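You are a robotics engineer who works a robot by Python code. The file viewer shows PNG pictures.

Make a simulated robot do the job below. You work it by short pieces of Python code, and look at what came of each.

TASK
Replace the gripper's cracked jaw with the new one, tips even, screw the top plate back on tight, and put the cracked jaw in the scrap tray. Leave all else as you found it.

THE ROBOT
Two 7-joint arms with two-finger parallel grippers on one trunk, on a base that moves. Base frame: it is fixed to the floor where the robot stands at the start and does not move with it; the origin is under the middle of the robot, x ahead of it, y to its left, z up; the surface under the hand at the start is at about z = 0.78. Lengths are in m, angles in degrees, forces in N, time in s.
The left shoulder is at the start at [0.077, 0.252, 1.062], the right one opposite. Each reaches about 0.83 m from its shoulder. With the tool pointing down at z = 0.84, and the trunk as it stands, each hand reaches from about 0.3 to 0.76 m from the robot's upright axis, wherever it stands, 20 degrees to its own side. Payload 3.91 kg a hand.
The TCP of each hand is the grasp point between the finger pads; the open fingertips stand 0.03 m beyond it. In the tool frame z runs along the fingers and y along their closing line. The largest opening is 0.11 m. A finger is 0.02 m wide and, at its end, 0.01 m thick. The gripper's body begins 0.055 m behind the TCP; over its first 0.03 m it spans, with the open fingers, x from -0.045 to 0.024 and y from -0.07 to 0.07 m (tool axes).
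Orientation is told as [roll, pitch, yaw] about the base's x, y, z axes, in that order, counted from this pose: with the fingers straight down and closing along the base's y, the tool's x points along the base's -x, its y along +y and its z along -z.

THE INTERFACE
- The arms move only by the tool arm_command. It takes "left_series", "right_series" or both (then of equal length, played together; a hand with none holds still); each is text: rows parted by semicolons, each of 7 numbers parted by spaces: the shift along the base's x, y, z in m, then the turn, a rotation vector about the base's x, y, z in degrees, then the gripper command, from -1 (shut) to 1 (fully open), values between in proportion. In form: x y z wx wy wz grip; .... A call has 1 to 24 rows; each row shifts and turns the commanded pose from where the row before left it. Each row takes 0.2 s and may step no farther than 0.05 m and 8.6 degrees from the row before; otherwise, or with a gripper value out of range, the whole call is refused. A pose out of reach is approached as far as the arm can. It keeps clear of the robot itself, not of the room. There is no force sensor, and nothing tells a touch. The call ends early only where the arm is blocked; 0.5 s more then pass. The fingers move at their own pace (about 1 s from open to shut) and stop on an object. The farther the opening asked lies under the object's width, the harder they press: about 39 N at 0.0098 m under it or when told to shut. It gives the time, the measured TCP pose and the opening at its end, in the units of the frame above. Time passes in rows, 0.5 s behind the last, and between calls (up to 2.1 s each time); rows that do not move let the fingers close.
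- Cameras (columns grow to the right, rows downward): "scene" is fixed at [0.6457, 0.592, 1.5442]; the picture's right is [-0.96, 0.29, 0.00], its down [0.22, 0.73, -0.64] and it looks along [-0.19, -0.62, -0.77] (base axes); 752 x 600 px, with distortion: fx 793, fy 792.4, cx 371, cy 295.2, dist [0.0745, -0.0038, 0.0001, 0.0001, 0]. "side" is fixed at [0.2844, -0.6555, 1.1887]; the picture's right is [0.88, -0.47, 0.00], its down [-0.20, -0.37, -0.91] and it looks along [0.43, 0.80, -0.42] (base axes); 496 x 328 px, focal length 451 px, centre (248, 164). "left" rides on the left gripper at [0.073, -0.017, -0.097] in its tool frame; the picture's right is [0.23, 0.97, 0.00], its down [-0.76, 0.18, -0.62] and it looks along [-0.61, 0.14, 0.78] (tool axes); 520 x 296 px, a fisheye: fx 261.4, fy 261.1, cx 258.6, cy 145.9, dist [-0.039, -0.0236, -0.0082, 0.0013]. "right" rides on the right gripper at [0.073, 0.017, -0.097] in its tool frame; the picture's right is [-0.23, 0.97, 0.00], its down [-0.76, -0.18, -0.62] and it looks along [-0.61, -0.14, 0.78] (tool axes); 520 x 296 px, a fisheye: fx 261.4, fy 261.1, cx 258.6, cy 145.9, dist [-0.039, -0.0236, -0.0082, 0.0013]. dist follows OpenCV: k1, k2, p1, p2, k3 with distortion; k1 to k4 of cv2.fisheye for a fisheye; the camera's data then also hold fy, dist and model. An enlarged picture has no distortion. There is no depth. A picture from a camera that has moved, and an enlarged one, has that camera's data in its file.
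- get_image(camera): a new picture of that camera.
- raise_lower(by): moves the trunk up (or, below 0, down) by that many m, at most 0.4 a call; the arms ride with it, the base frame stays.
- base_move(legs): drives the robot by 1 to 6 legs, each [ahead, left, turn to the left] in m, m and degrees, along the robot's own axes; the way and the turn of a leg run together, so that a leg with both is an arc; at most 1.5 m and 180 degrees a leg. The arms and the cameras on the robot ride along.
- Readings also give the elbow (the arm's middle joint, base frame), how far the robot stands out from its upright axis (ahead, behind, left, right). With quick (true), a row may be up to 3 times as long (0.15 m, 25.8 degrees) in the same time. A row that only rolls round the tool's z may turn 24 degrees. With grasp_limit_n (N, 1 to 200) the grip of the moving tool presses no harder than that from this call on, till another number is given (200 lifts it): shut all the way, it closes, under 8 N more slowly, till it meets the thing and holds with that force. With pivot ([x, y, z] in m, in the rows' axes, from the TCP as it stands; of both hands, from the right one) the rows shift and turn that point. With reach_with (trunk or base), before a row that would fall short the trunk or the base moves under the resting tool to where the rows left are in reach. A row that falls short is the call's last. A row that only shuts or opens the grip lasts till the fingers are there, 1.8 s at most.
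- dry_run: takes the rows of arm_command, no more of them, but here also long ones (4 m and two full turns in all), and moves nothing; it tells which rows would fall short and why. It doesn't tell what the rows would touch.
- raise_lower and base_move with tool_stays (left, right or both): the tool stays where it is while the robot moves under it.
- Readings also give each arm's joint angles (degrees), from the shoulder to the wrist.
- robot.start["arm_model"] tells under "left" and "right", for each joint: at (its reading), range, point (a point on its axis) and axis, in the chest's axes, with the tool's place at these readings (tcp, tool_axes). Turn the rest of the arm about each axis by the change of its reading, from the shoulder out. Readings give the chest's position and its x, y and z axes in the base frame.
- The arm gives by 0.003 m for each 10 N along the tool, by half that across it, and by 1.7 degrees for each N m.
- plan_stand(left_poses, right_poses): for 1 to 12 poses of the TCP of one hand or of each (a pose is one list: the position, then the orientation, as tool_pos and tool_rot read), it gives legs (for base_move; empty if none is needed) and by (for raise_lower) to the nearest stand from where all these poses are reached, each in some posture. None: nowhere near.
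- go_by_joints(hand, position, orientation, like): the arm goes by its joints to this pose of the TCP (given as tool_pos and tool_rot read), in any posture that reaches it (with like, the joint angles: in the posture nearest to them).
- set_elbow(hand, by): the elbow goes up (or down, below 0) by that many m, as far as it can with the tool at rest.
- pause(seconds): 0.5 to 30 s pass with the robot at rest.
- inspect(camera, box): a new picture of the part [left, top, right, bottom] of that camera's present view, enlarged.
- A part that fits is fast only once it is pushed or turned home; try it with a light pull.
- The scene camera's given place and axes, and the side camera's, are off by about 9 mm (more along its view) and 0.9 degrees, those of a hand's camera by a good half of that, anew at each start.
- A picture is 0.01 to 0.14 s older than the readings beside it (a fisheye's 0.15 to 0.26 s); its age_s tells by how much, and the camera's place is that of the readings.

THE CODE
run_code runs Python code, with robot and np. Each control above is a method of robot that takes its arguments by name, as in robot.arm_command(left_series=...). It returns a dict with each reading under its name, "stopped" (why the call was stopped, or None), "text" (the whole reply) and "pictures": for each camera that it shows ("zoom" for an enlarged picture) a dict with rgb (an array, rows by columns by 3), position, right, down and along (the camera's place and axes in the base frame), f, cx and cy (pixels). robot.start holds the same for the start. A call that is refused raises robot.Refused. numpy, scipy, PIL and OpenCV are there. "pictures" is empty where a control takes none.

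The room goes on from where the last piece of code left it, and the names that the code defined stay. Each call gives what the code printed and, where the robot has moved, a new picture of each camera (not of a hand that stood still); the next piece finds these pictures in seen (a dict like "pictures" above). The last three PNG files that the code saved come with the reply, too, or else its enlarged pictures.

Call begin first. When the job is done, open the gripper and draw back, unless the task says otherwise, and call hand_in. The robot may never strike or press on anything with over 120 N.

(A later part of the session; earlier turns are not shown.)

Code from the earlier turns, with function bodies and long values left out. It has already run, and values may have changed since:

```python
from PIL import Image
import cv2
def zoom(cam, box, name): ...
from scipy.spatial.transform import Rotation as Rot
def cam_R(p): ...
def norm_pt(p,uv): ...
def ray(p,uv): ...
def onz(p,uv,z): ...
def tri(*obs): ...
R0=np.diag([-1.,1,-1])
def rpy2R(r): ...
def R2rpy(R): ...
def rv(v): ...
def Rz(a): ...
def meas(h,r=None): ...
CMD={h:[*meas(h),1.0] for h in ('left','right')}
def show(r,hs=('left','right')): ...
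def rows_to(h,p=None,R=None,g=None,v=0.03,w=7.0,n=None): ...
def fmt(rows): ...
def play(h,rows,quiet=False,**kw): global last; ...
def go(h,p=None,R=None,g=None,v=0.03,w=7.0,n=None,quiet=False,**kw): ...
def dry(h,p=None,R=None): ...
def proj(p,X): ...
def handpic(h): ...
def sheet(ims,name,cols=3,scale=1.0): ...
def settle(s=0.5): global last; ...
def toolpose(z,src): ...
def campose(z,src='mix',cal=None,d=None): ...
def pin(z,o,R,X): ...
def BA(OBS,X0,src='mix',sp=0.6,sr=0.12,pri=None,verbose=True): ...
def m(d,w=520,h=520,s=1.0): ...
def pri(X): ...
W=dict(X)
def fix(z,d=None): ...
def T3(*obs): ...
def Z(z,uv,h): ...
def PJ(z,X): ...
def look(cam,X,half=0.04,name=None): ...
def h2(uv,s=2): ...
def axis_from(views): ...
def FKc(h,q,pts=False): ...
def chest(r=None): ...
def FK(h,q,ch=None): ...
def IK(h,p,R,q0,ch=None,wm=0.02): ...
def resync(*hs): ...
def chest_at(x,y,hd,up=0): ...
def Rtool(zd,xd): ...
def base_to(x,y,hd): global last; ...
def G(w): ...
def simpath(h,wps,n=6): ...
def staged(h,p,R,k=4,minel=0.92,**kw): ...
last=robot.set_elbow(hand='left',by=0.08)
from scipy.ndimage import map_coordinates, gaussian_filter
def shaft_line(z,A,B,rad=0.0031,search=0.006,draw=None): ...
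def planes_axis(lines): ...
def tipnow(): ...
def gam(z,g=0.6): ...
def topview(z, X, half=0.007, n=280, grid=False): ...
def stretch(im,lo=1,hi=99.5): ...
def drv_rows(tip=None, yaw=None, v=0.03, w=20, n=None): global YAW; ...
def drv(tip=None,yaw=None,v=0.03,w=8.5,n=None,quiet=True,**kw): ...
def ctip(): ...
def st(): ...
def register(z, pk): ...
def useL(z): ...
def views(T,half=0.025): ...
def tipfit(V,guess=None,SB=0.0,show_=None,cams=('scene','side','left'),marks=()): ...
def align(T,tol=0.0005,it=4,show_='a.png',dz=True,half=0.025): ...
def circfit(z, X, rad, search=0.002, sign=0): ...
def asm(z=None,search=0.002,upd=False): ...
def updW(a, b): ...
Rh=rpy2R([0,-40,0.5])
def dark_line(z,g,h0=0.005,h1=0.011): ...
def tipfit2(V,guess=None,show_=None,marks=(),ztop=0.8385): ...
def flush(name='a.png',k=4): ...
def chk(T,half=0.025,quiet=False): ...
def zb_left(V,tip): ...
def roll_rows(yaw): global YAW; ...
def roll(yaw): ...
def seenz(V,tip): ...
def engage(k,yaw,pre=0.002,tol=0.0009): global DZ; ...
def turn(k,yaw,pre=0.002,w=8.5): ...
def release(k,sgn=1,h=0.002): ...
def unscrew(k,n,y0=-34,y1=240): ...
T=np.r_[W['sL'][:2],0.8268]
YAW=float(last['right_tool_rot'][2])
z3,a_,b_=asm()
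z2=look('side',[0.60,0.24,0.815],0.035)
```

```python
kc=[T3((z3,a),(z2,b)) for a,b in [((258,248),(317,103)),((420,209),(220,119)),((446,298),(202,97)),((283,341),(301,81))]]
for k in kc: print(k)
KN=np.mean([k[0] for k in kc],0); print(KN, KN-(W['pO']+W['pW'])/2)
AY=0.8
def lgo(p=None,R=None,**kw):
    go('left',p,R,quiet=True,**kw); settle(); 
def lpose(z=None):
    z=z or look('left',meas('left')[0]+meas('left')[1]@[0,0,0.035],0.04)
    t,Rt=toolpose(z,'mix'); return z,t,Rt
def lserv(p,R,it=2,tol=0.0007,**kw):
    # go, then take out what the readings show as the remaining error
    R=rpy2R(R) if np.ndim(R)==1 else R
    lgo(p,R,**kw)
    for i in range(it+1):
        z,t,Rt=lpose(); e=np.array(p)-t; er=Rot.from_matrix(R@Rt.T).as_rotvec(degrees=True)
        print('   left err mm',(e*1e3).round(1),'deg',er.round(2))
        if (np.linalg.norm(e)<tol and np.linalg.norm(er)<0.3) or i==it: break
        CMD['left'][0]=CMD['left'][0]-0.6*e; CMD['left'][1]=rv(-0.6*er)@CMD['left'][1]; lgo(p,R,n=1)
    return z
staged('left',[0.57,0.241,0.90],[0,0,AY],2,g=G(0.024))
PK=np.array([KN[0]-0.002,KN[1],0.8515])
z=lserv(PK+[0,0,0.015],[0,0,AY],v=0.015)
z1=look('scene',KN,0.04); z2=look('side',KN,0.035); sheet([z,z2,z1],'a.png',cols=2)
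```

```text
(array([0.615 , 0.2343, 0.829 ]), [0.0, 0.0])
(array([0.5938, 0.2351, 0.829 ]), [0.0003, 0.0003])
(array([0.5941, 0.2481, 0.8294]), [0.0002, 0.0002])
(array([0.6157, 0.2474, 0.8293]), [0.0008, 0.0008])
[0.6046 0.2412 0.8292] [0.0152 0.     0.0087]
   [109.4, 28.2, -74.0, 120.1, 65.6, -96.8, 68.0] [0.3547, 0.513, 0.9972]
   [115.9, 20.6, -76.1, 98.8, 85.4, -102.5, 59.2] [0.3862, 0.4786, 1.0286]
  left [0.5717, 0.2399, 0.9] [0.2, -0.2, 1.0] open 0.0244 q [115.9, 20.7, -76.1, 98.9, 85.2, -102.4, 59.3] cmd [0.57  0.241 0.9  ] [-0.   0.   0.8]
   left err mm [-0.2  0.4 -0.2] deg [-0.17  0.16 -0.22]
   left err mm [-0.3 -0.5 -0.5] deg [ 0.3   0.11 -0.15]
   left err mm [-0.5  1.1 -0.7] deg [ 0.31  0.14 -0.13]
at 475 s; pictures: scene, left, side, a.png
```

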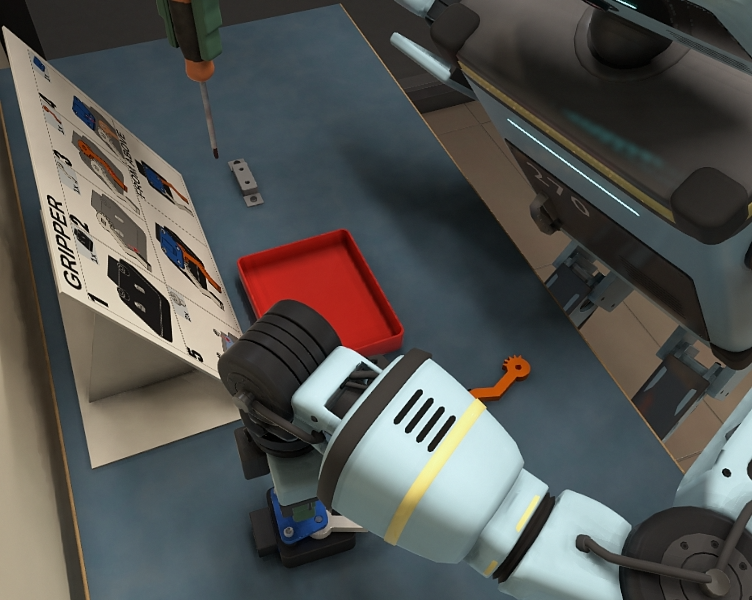

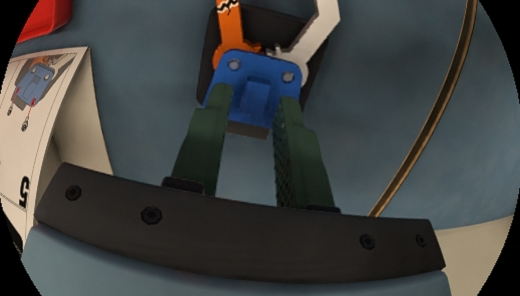

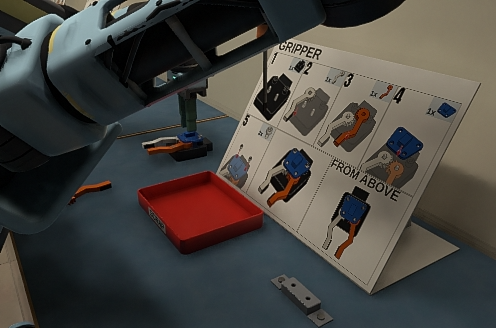

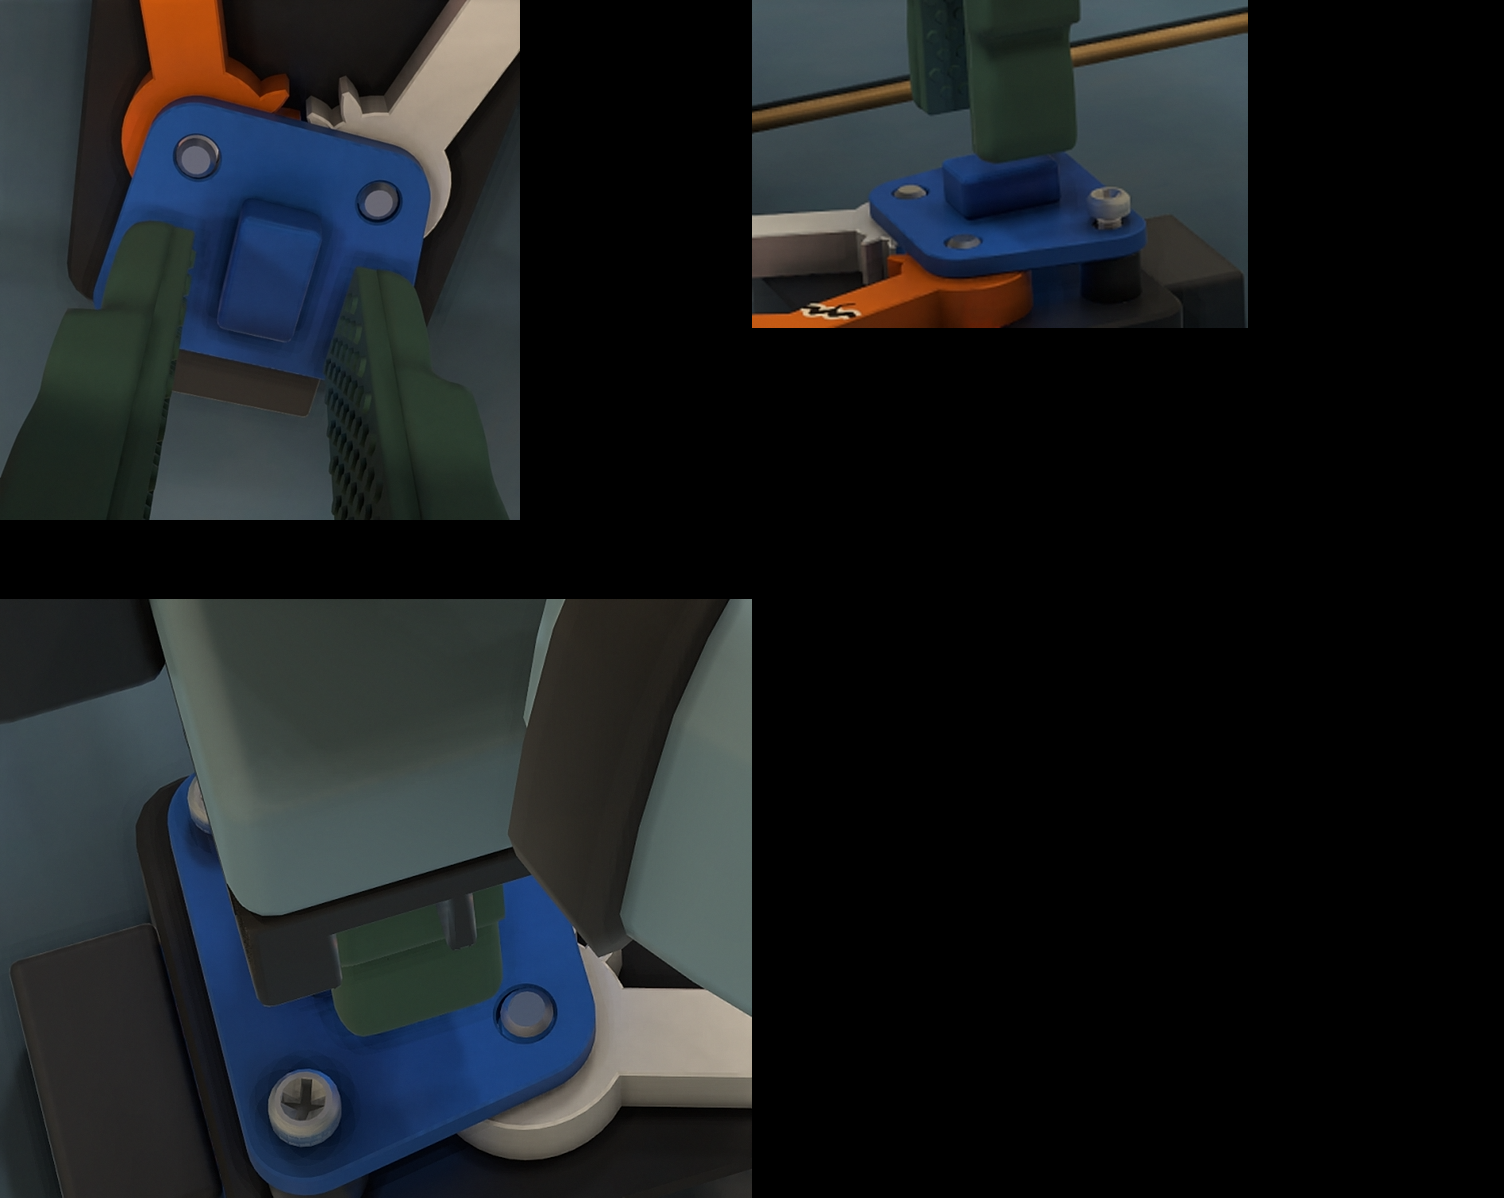

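```python
def draw_fingers(z,t,Rt,op):
    im=z['rgb'].copy()
    for s in(-1,1):
        P=np.array([[-0.01,s*op/2,0.03],[0.01,s*op/2,0.03],[0.01,s*(op/2+0.01),0.03],[-0.01,s*(op/2+0.01),0.03]])
        uv=PJ(z,t+P@Rt.T); cv2.polylines(im,[np.round(uv).astype(np.int32)],True,(255,255,0),1)
    return im
lgo(PK+[0,0,0.002],[0,0,AY],v=0.004)
z,t,Rt=lpose(); print(t,R2rpy(Rt)); z2=look('side',KN,0.03)
sheet([draw_fingers(z,t,Rt,last['left_opening']),cv2.resize(draw_fingers(z2,t,Rt,last['left_opening']),None,fx=1.58,fy=1.58)],'a.png')
```

```text
[0.6022 0.2396 0.8549] [0.3068 0.2382 0.9835]
at 477 s; pictures: scene, left, side, a.png
```

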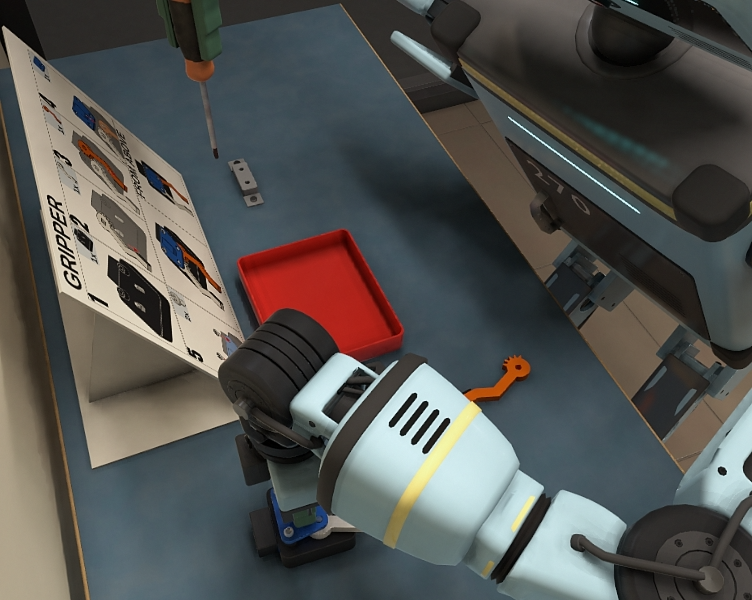

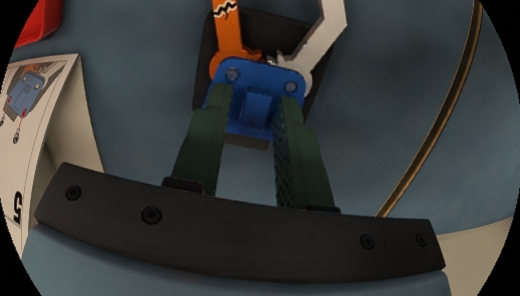

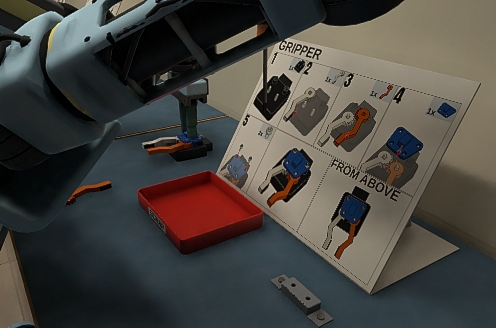

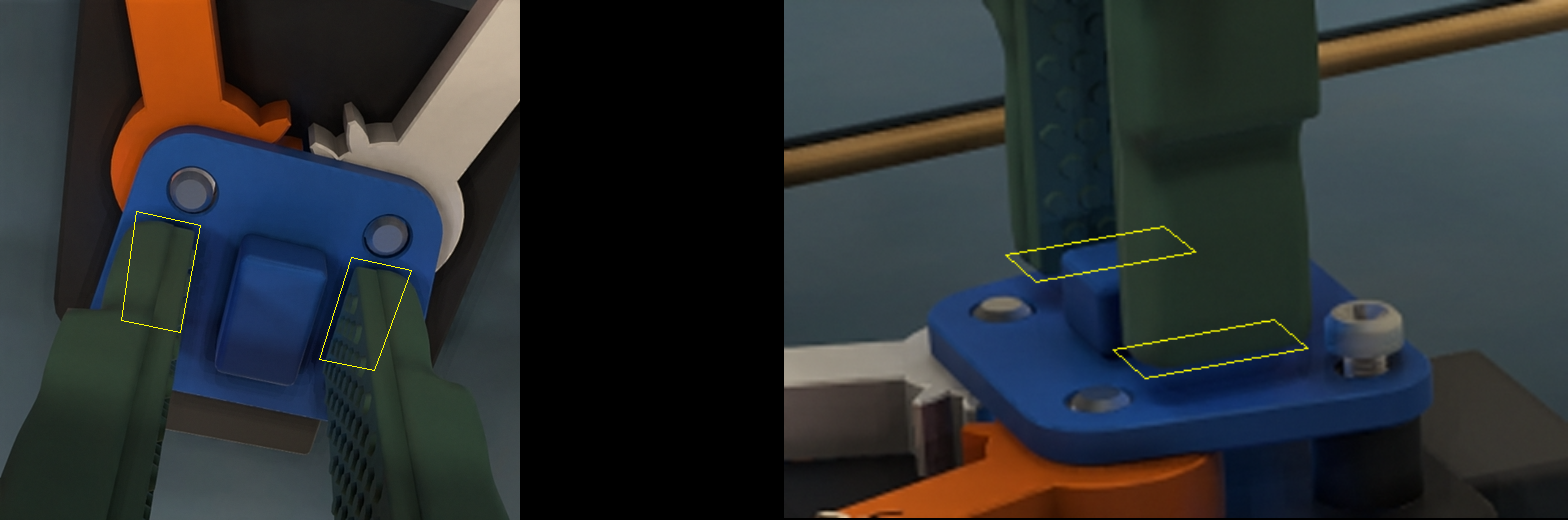

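```python
lgo(CMD['left'][0]+[0.0003,0.001,-0.0035],n=2)
z,t,Rt=lpose(); print(t,R2rpy(Rt))
go('left',g=-1,grasp_limit_n=10,quiet=True); settle(1.0); go('left',g=-1,grasp_limit_n=30,n=3,quiet=True); settle(); show(last,('left',))
ZP0,t,Rt=lpose(); print(t,R2rpy(Rt)); PL0=dict(t=t,R=Rt,cmd=CMD['left'][0].copy(),W={k:v.copy() for k,v in W.items()})
s0=look('side',KN,0.03)
lgo(CMD['left'][0]+[0,0,0.004],v=0.001); za,t,Rt=lpose(); print(t); s1=look('side',KN,0.03)
sheet([ZP0,za,s0,s1],'a.png',cols=2)
```

```text
[0.6028 0.2401 0.8502] [0.283  0.2177 1.0153]
  left [0.6036, 0.2401, 0.85] [0.3, 0.3, 0.9] open 0.013 q [112.4, 17.6, -79.9, 89.9, 80.4, -97.3, 53.2] cmd [0.6029 0.2422 0.85  ] [0.  0.  0.8]
[0.6029 0.24   0.8502] [0.2869 0.2734 0.9617]
[0.6025 0.2409 0.8544]
at 483 s; pictures: scene, left, side, a.png
```

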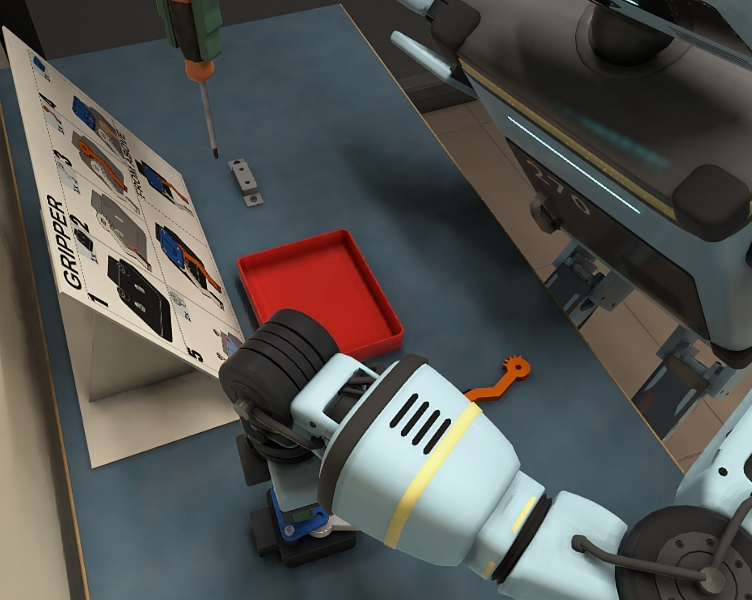

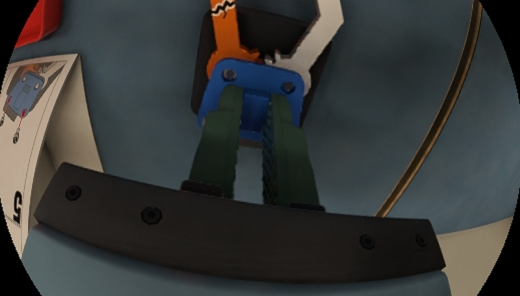

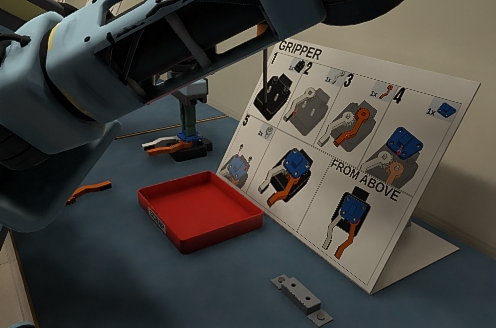

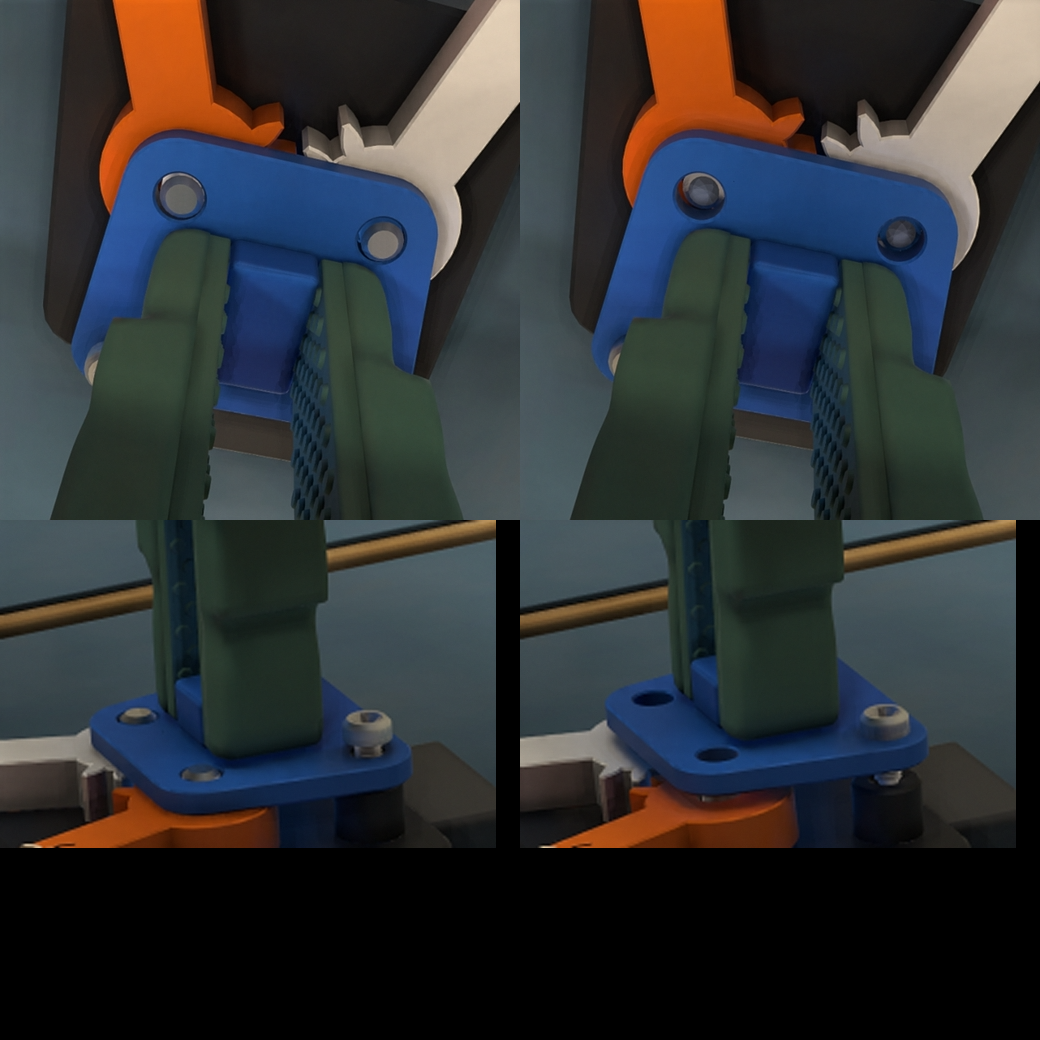

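```python
REFP=[]
for dz_ in(0.004,0.008,0.02):
    lgo(CMD['left'][0]+[0,0,dz_],v=0.002 if dz_<0.01 else 0.005); za,t,Rt=lpose(); print(t); s1=look('side',KN+[0,0,(t[2]-0.85)/2],0.035); REFP.append((za,s1,t))
sheet([r[0] for r in REFP]+[r[1] for r in REFP],'a.png',cols=3)
```

```text
[0.6026 0.2406 0.8571]
[0.6036 0.2419 0.8661]
[0.6023 0.2421 0.8864]
at 488 s; pictures: scene, left, side, a.png
```

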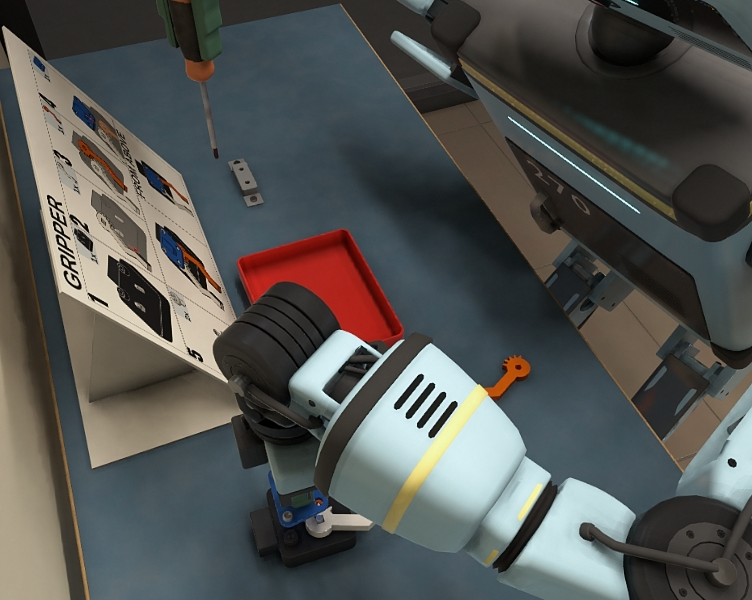

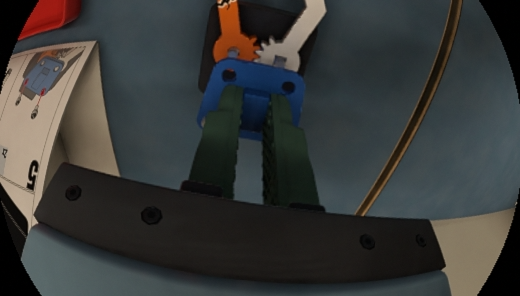

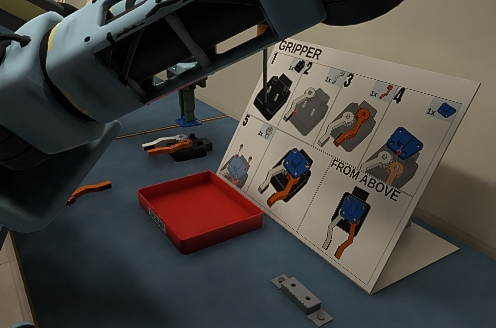

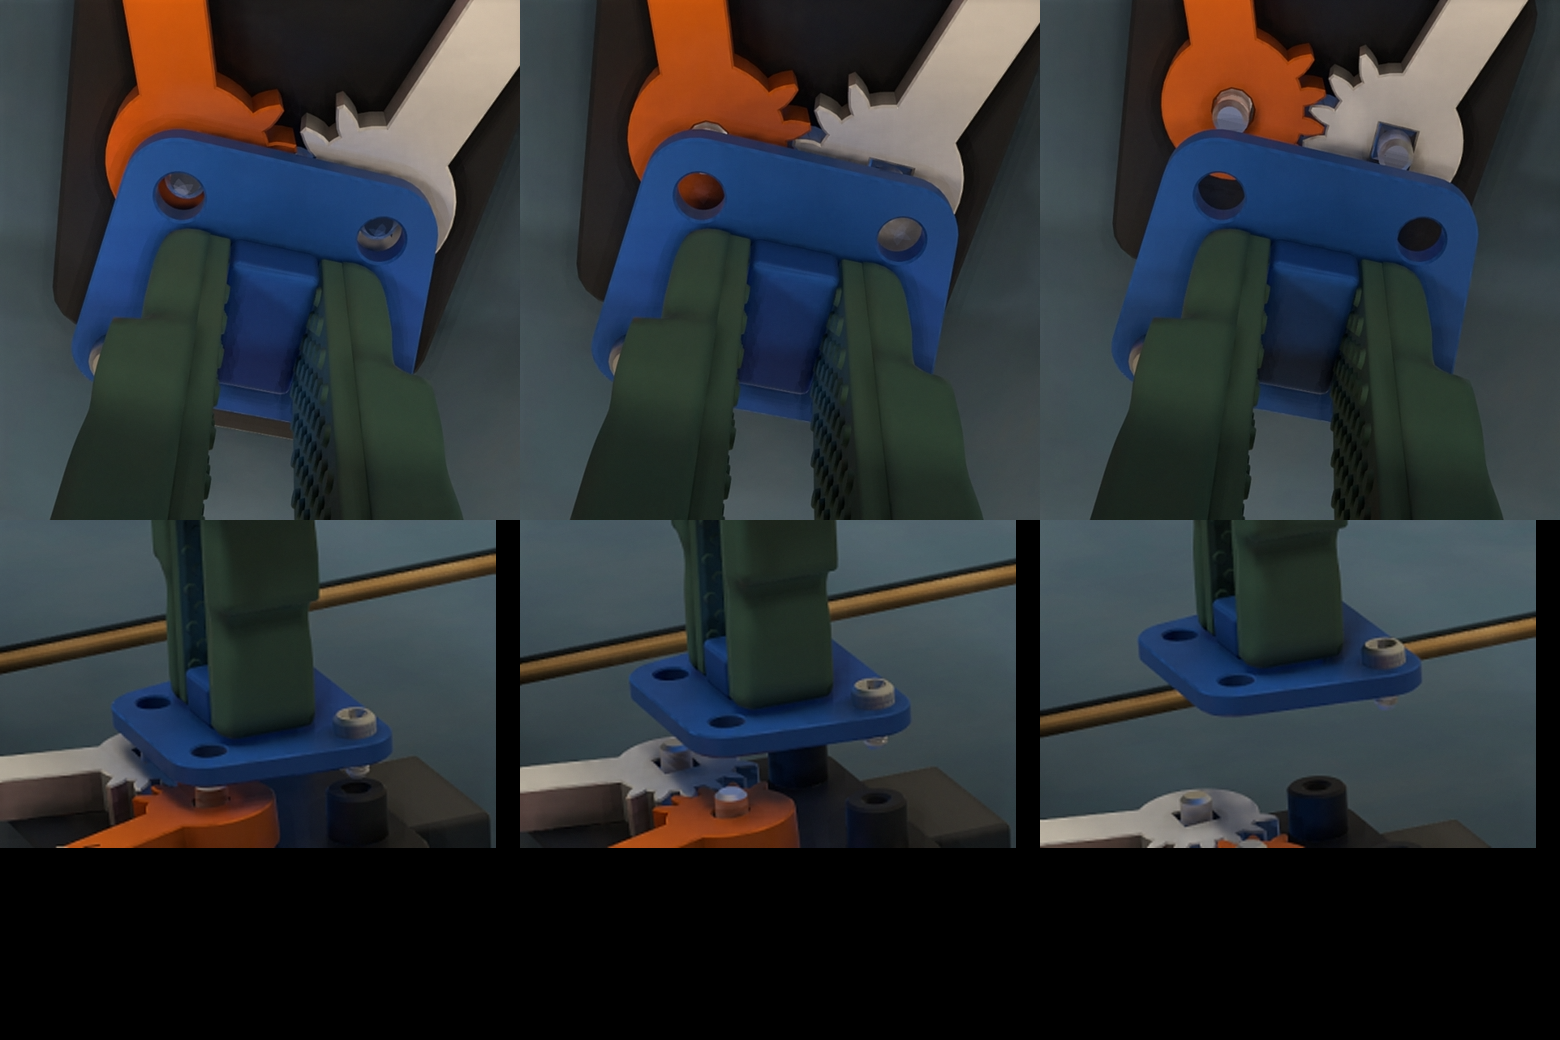

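```python
PT=np.array([0.50,0.135,0.0])
lgo([0.50,0.135,0.885],v=0.012); lgo([0.50,0.135,0.826],v=0.008)
ims=[]
for zt in(0.8225,0.8205,0.8185):
    lgo([0.50,0.135,zt],n=2); za,t,Rt=lpose(); print(zt,t,R2rpy(Rt)); ims.append(look('side',[0.502,0.135,0.79],0.028))
sheet(ims,'a.png',cols=3)
```

```text
0.8225 [0.5004 0.1352 0.8219] [-0.1774  0.2924  0.9761]
0.8205 [0.501  0.1353 0.8204] [-0.1565  0.3065  0.978 ]
0.8185 [0.5007 0.1349 0.818 ] [-0.1351  0.3144  0.9504]
at 497 s; pictures: scene, left, side, a.png
```

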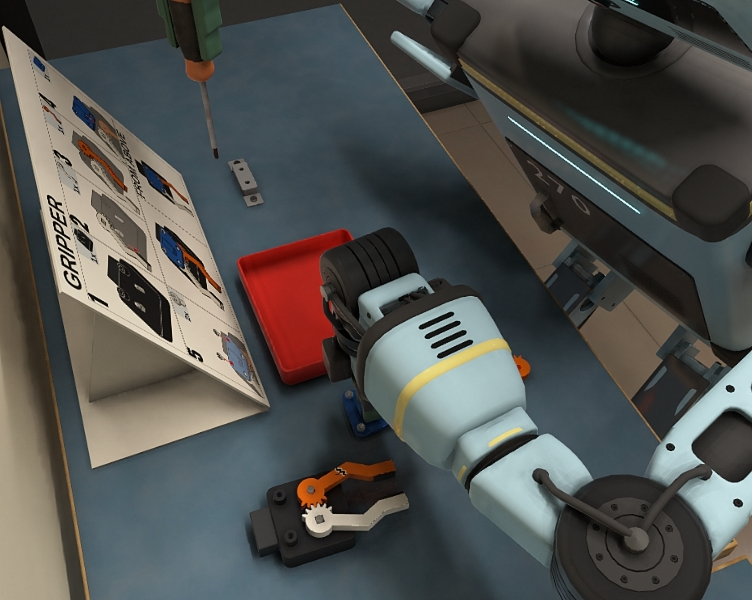

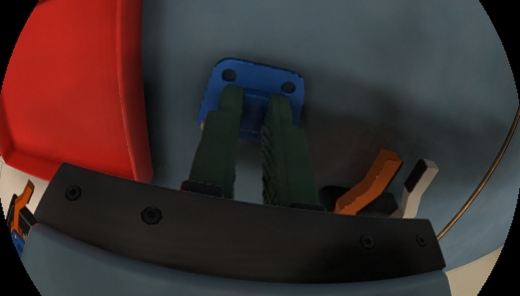

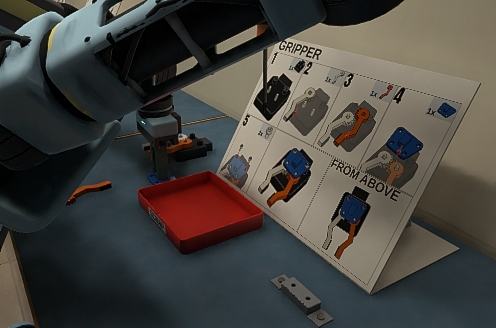

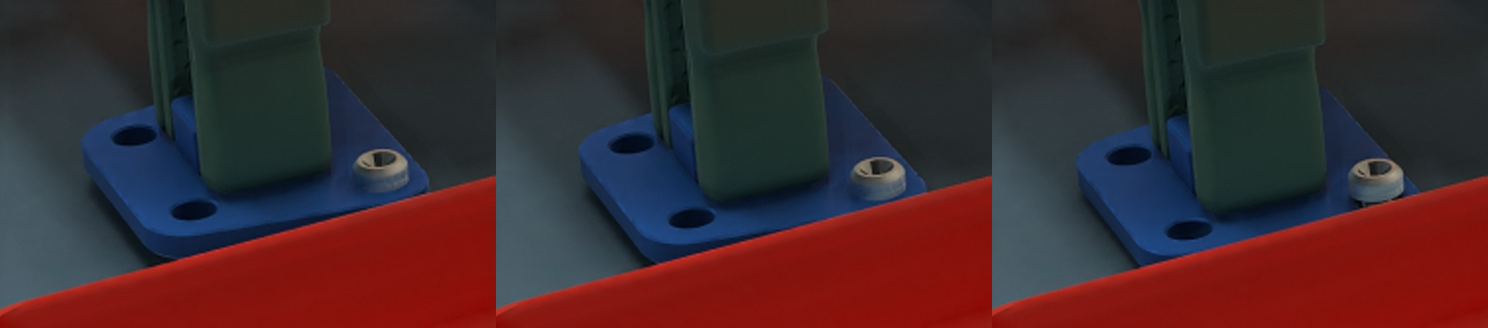

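```python
ims=[]
for zt in(0.817,0.8155,0.814):
    lgo([0.50,0.135,zt],n=2); za,t,Rt=lpose(); print(zt,t,R2rpy(Rt)); ims.append(look('side',[0.502,0.135,0.79],0.028))
sheet(ims,'a.png',cols=3)
```

```text
0.817 [0.4998 0.1341 0.8162] [-0.1268  0.3247  0.9603]
0.8155 [0.5    0.1355 0.8162] [-0.0059  0.3078  0.9877]
0.814 [0.5    0.1355 0.8161] [0.1103 0.3332 0.9258]
at 501 s; pictures: scene, side, a.png
```

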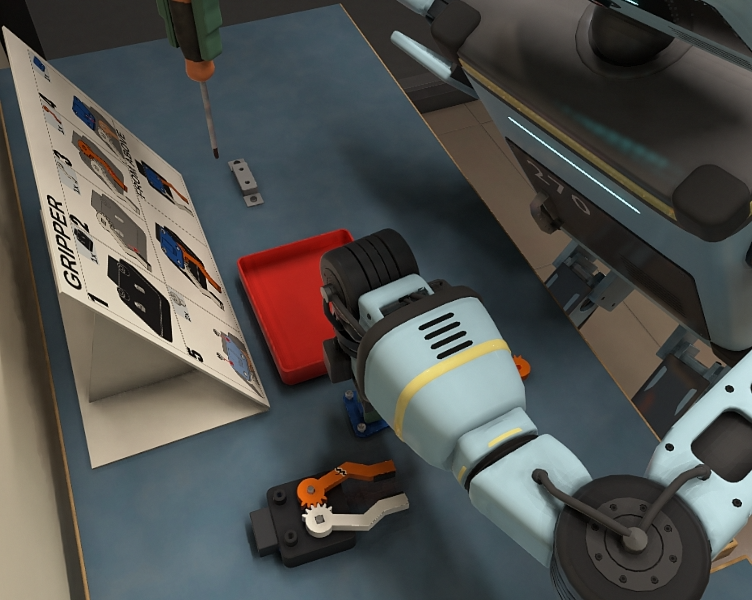

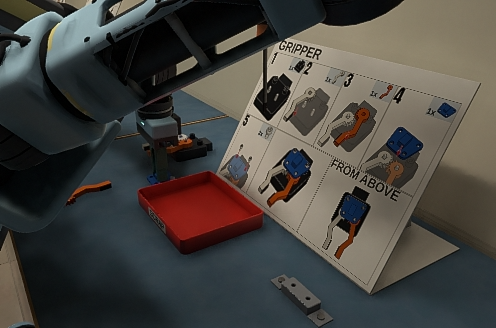

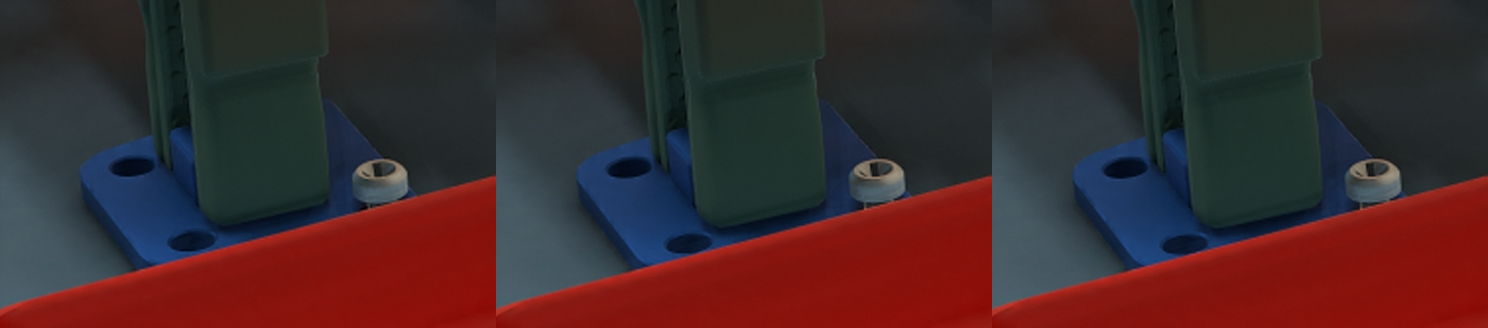

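```python
lgo([0.50,0.135,0.816],n=1); ZP1,t,Rt=lpose(); PL1=dict(t=t,R=Rt,cmd=CMD['left'][0].copy())
go('left',g=G(0.023),quiet=True); settle(); lgo([0.50,0.135,0.87],v=0.01)
lgo([0.46,0.20,0.92],g=G(0.06)); lgo([0.42,0.36,0.95],[0,0,0])
zs1=look('scene',[0.57,0.24,0.81],0.06); zs2=look('scene',[0.60,0.24,0.81],0.036); zs3=look('scene',[0.505,0.135,0.79],0.036)
_,a_,b_=asm(zs2); print(updW(a_,b_))
sheet([zs2,zs3],'a.png')
JZ=0.8142
CA=(W['pO']+W['pW'])/2
tvA=topview(zs1,[0.555,CA[1],JZ],0.06,1200); Image.fromarray(tvA).save('b.png'); print(W['pO'],W['pW'])
```

```text
pins moved mm [1.36 2.35] [1.09 1.78] yaw 1.25 d 31.5 8 7
3.158328171873234
[0.5908 0.2272 0.8205] [0.5902 0.2592 0.8205]
at 509 s; pictures: scene, left, side, a.png, b.png
```

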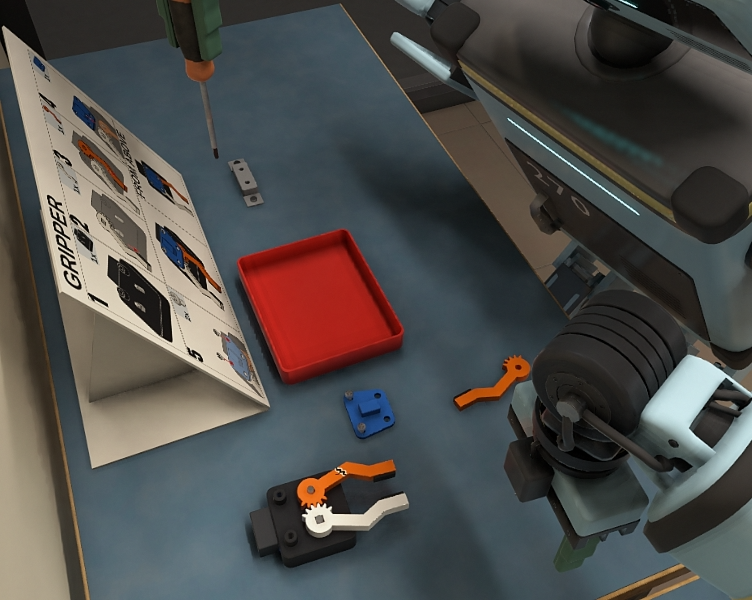

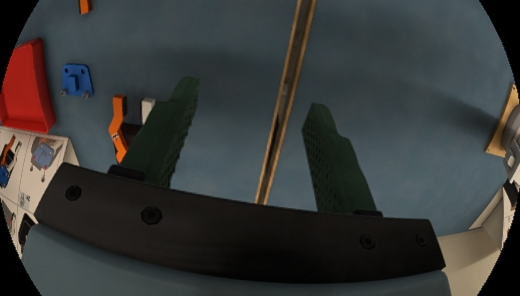

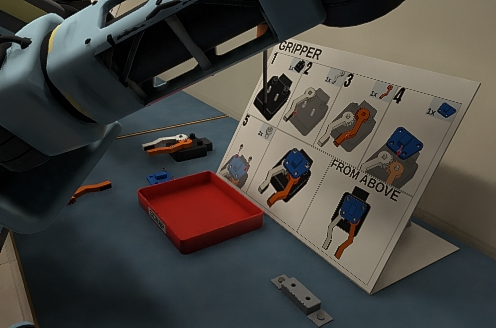

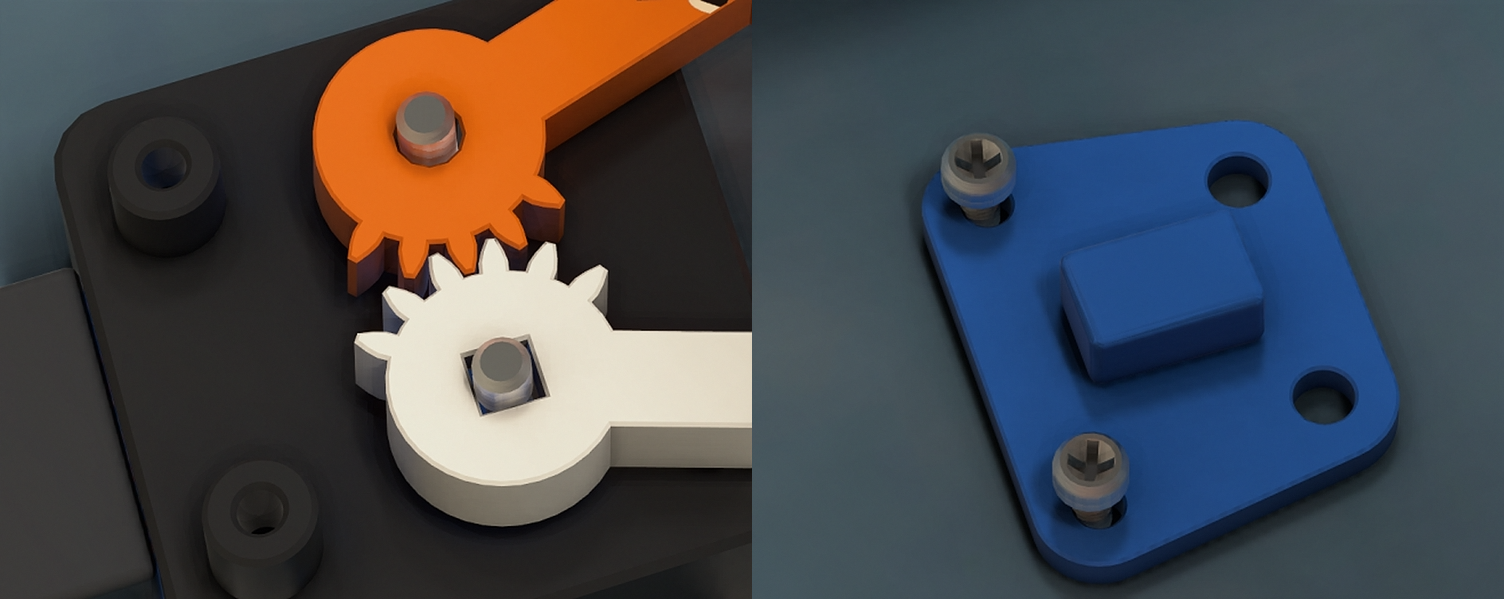

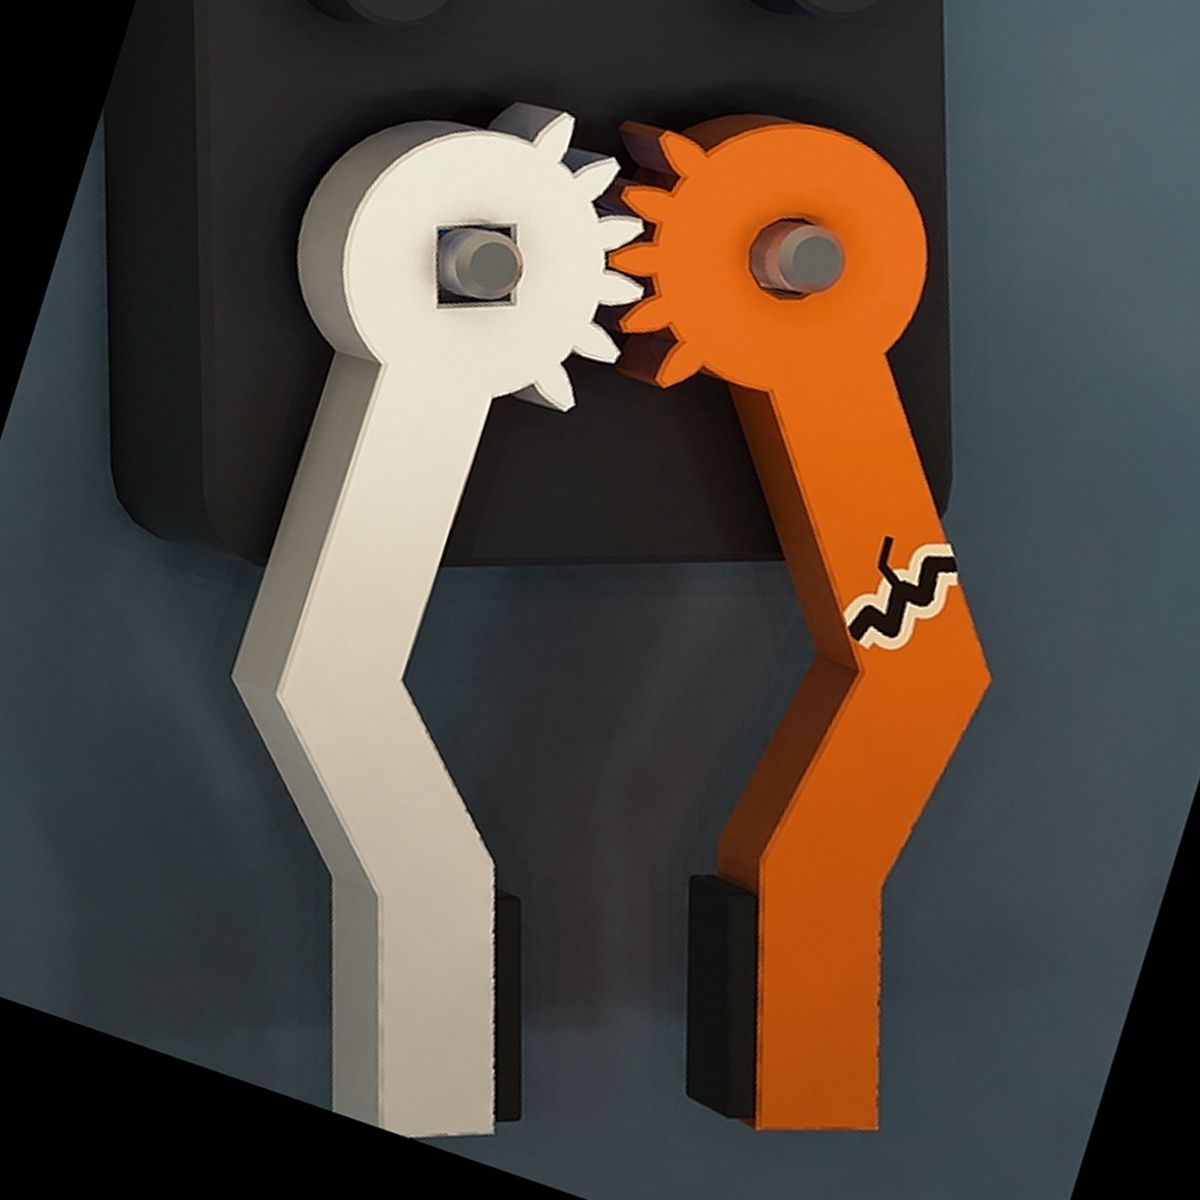

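```python
a_=circfit(zs2,Z(zs2,(426,114),0.8205),0.0023,0.0005)[0]; b_=circfit(zs2,Z(zs2,(500,360),0.8205),0.0023,0.0005)[0]; print(a_,b_,np.linalg.norm(a_-b_),Z(zs2,(426,114),0.8205),Z(zs2,(500,360),0.8205))
bR=circfit(zs2,Z(zs2,(163,163),0.8150),0.0031,0.001); bL=circfit(zs2,Z(zs2,(260,509),0.8150),0.0031,0.001); print(bR,bL)
print(updW(a_,b_),W['sR'],W['sL'])
def px2j(p): return np.array([(258-p[1])*1e-4,(793-p[0])*1e-4])
poly=[px2j(p) for p in [(887,353),(991,678),(883,888),(879,1130),(757,1129),(763,860),(862,671),(771,392)]]
JP=[];JN=[]
for a,b in zip(poly[:-1],poly[1:]):
    n=int(np.linalg.norm(b-a)/0.0012); t=(b-a)/np.linalg.norm(b-a)
    for s in np.linspace(0.08,0.92,n): JP.append(a+(b-a)*s); JN.append([t[1],-t[0]])
for th in np.radians(np.arange(-128,30,4)): JP.append(0.0134*np.array([np.cos(th),np.sin(th)])); JN.append([np.cos(th),np.sin(th)])
for th in np.radians(np.arange(0,360,15)): JP.append(0.0040*np.array([np.cos(th),np.sin(th)])); JN.append([np.cos(th),np.sin(th)])
JP=np.c_[np.array(JP),np.zeros(len(JP))]; JN=np.c_[np.array(JN),np.zeros(len(JN))]
TEETH=np.array([np.r_[px2j(p),0] for p in [(663,135),(625,195),(610,262),(622,325),(663,385)]])
from scipy.optimize import minimize
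def edgefit(zs,P,N,x0,free=(0,1,3),srch=None,draw=True,R=np.eye(3)):
    # pose x=(x,y,z,yaw) of a level outline, from the edges in one or more pictures
    x0=np.array(x0,float); out=[]
    def cost(x,G,sp):
        tot=0
        for z,g,o,Rc in G:
            Q=R@Rz(x[3]); X=x[:3]+P@Q.T; n=N@Q.T; dr=np.linalg.norm(x[:3]-o)/z['f']*sp
            a=pin(z,o,Rc,X+n*dr); b=pin(z,o,Rc,X-n*dr)
            D=np.array([map_coordinates(g[...,k],a[:,::-1].T,order=1,mode='nearest')-map_coordinates(g[...,k],b[:,::-1].T,order=1,mode='nearest') for k in range(3)])
            tot+=np.sqrt(np.minimum(np.linalg.norm(D,axis=0),80)+1).mean()
        return -tot
    sc=np.array([1e-3,1e-3,1e-3,1.0]); fr=list(free); x=x0.copy()
    for sg,sp,step in((4,4,0.8),(2,2,0.3),(0.8,1,0.12)):
        G=[(z,gaussian_filter(z['rgb'].astype(float),(sg,sg,0)),fix(z)['position'],cam_R(fix(z))) for z in zs]
        def f(d):
            y=x.copy(); y[fr]+=d*sc[fr]; return cost(y,G,sp)
        r=minimize(f,np.zeros(len(fr)),method='Nelder-Mead',options=dict(initial_simplex=np.vstack([np.zeros(len(fr)),np.eye(len(fr))*step]),xatol=0.005,fatol=1e-4))
        x[fr]+=r.x*sc[fr]
    for z in zs:
        im=z['rgb'].copy()
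        for u in PJ(z,x[:3]+P@(R@Rz(x[3])).T):
            if 0<=u[0]<im.shape[1]-1 and 0<=u[1]<im.shape[0]-1: im[int(round(u[1])),int(round(u[0]))]=(0,255,0)
        out.append(im)
    return x,out
xo,ims=edgefit([zs1],JP,JN,[0.5892,0.2239,JZ,0]); print('old jaw',xo,xo[:2]-W['pO'][:2])
zn=look('scene',[0.365,0.148,0.791],0.058)
xn,im2=edgefit([zn],JP,JN,[0.3214,0.1329,0.7911,-165.5]); print('new jaw',xn)
sheet(ims+im2,'a.png')
```

```text
[0.5895 0.2248 0.8205] [0.5888 0.2569 0.8205] 0.03208232781189361 [0.5893 0.2249 0.8205] [0.5889 0.2567 0.8205]
(array([0.6199, 0.2192, 0.815 ]), np.float64(12.370829804286567)) (array([0.6186, 0.2632, 0.815 ]), np.float64(14.028576561502637))
3.0910996237326054 [0.6196 0.2195 0.8237] [0.6188 0.2636 0.8236]
old jaw [0.5892 0.2241 0.8142 0.0036] [-0.0001 -0.0007]
new jaw [   0.3219    0.1331    0.7911 -165.0888]
at 509 s; pictures: a.png
```

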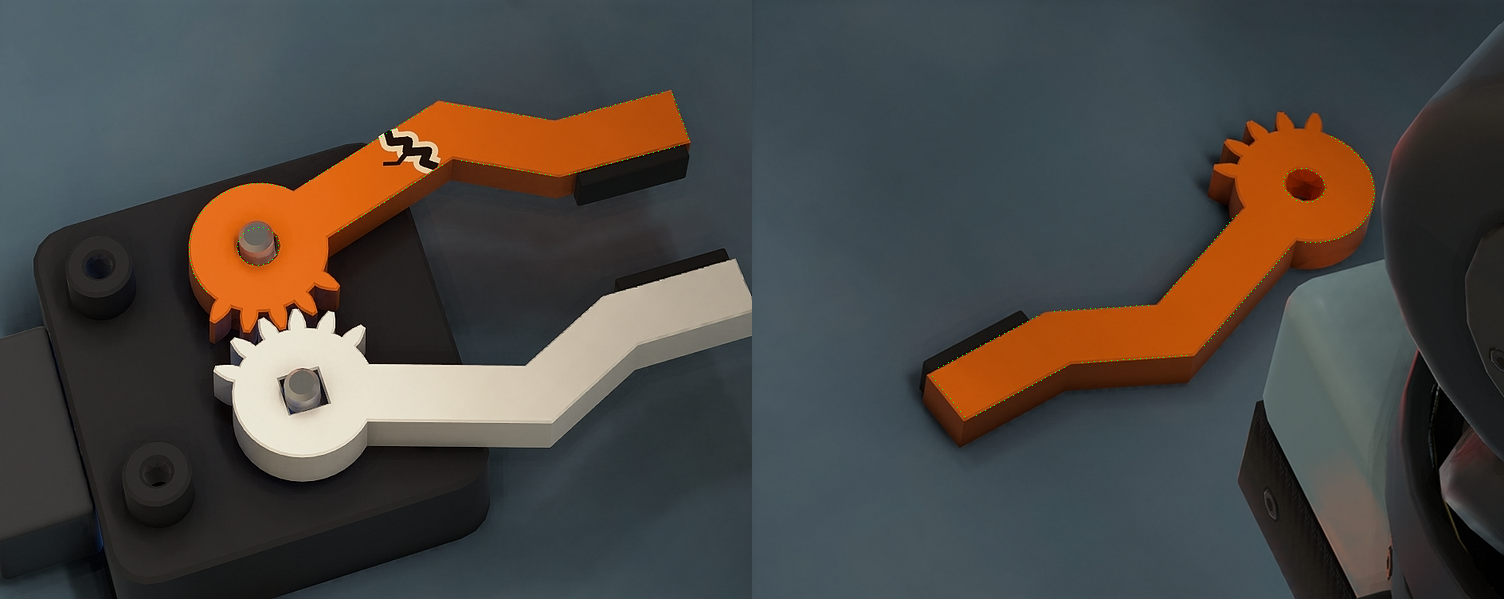

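```python
GJ=Rz(17.9)@[-0.029,0,0]
def jawgrasp(x): return np.array([*(x[:3]+Rz(x[3])@GJ)[:2],x[2]+0.022]), Rz(x[3]+197.9)@R0
Pj,Rj=jawgrasp(xo); print(Pj,R2rpy(Rj))
go('left',[0.50,0.27,0.93],[0,0,-80],g=G(0.026),w=8,quiet=True)
go('left',Pj+[0,0,0.05],Rj,w=8); print(last['left_elbow'])
z=lserv(Pj+[0,0,0.016],Rj,v=0.012,it=1)
z=look('left',[0.578,0.228,0.814],0.045); t,Rt=toolpose(z,'mix')
x,ims=edgefit([z],JP,JN,xo); print(x-xo)
z2=look('side',[0.57,0.22,0.815],0.04); z1=look('scene',[0.58,0.23,0.815],0.04)
z['rgb']=ims[0]; sheet([draw_fingers(z,t,Rt,last['left_opening']),draw_fingers(z2,t,Rt,last['left_opening']),z1],'a.png',cols=2)
```

```text
[0.5616 0.2152 0.8362] [   0.        0.     -162.0964]
  left [0.5615, 0.2147, 0.8847] [-0.2, 0.1, -162.4] open 0.026 q [119.0, 19.0, -82.8, 100.3, 87.8, -96.6, -100.0] cmd [0.5616 0.2152 0.8862] [   0.    -0.  -162.1]
[0.3953, 0.4717, 1.0402]
   left err mm [0.2 0.4 1.3] deg [-0.02 -0.09  0.04]
   left err mm [ 0.5 -0.7 -0.4] deg [ 0.01 -0.01 -0.02]
[-0.0014  0.0006  0.      0.7227]
at 516 s; pictures: scene, left, side, a.png
```

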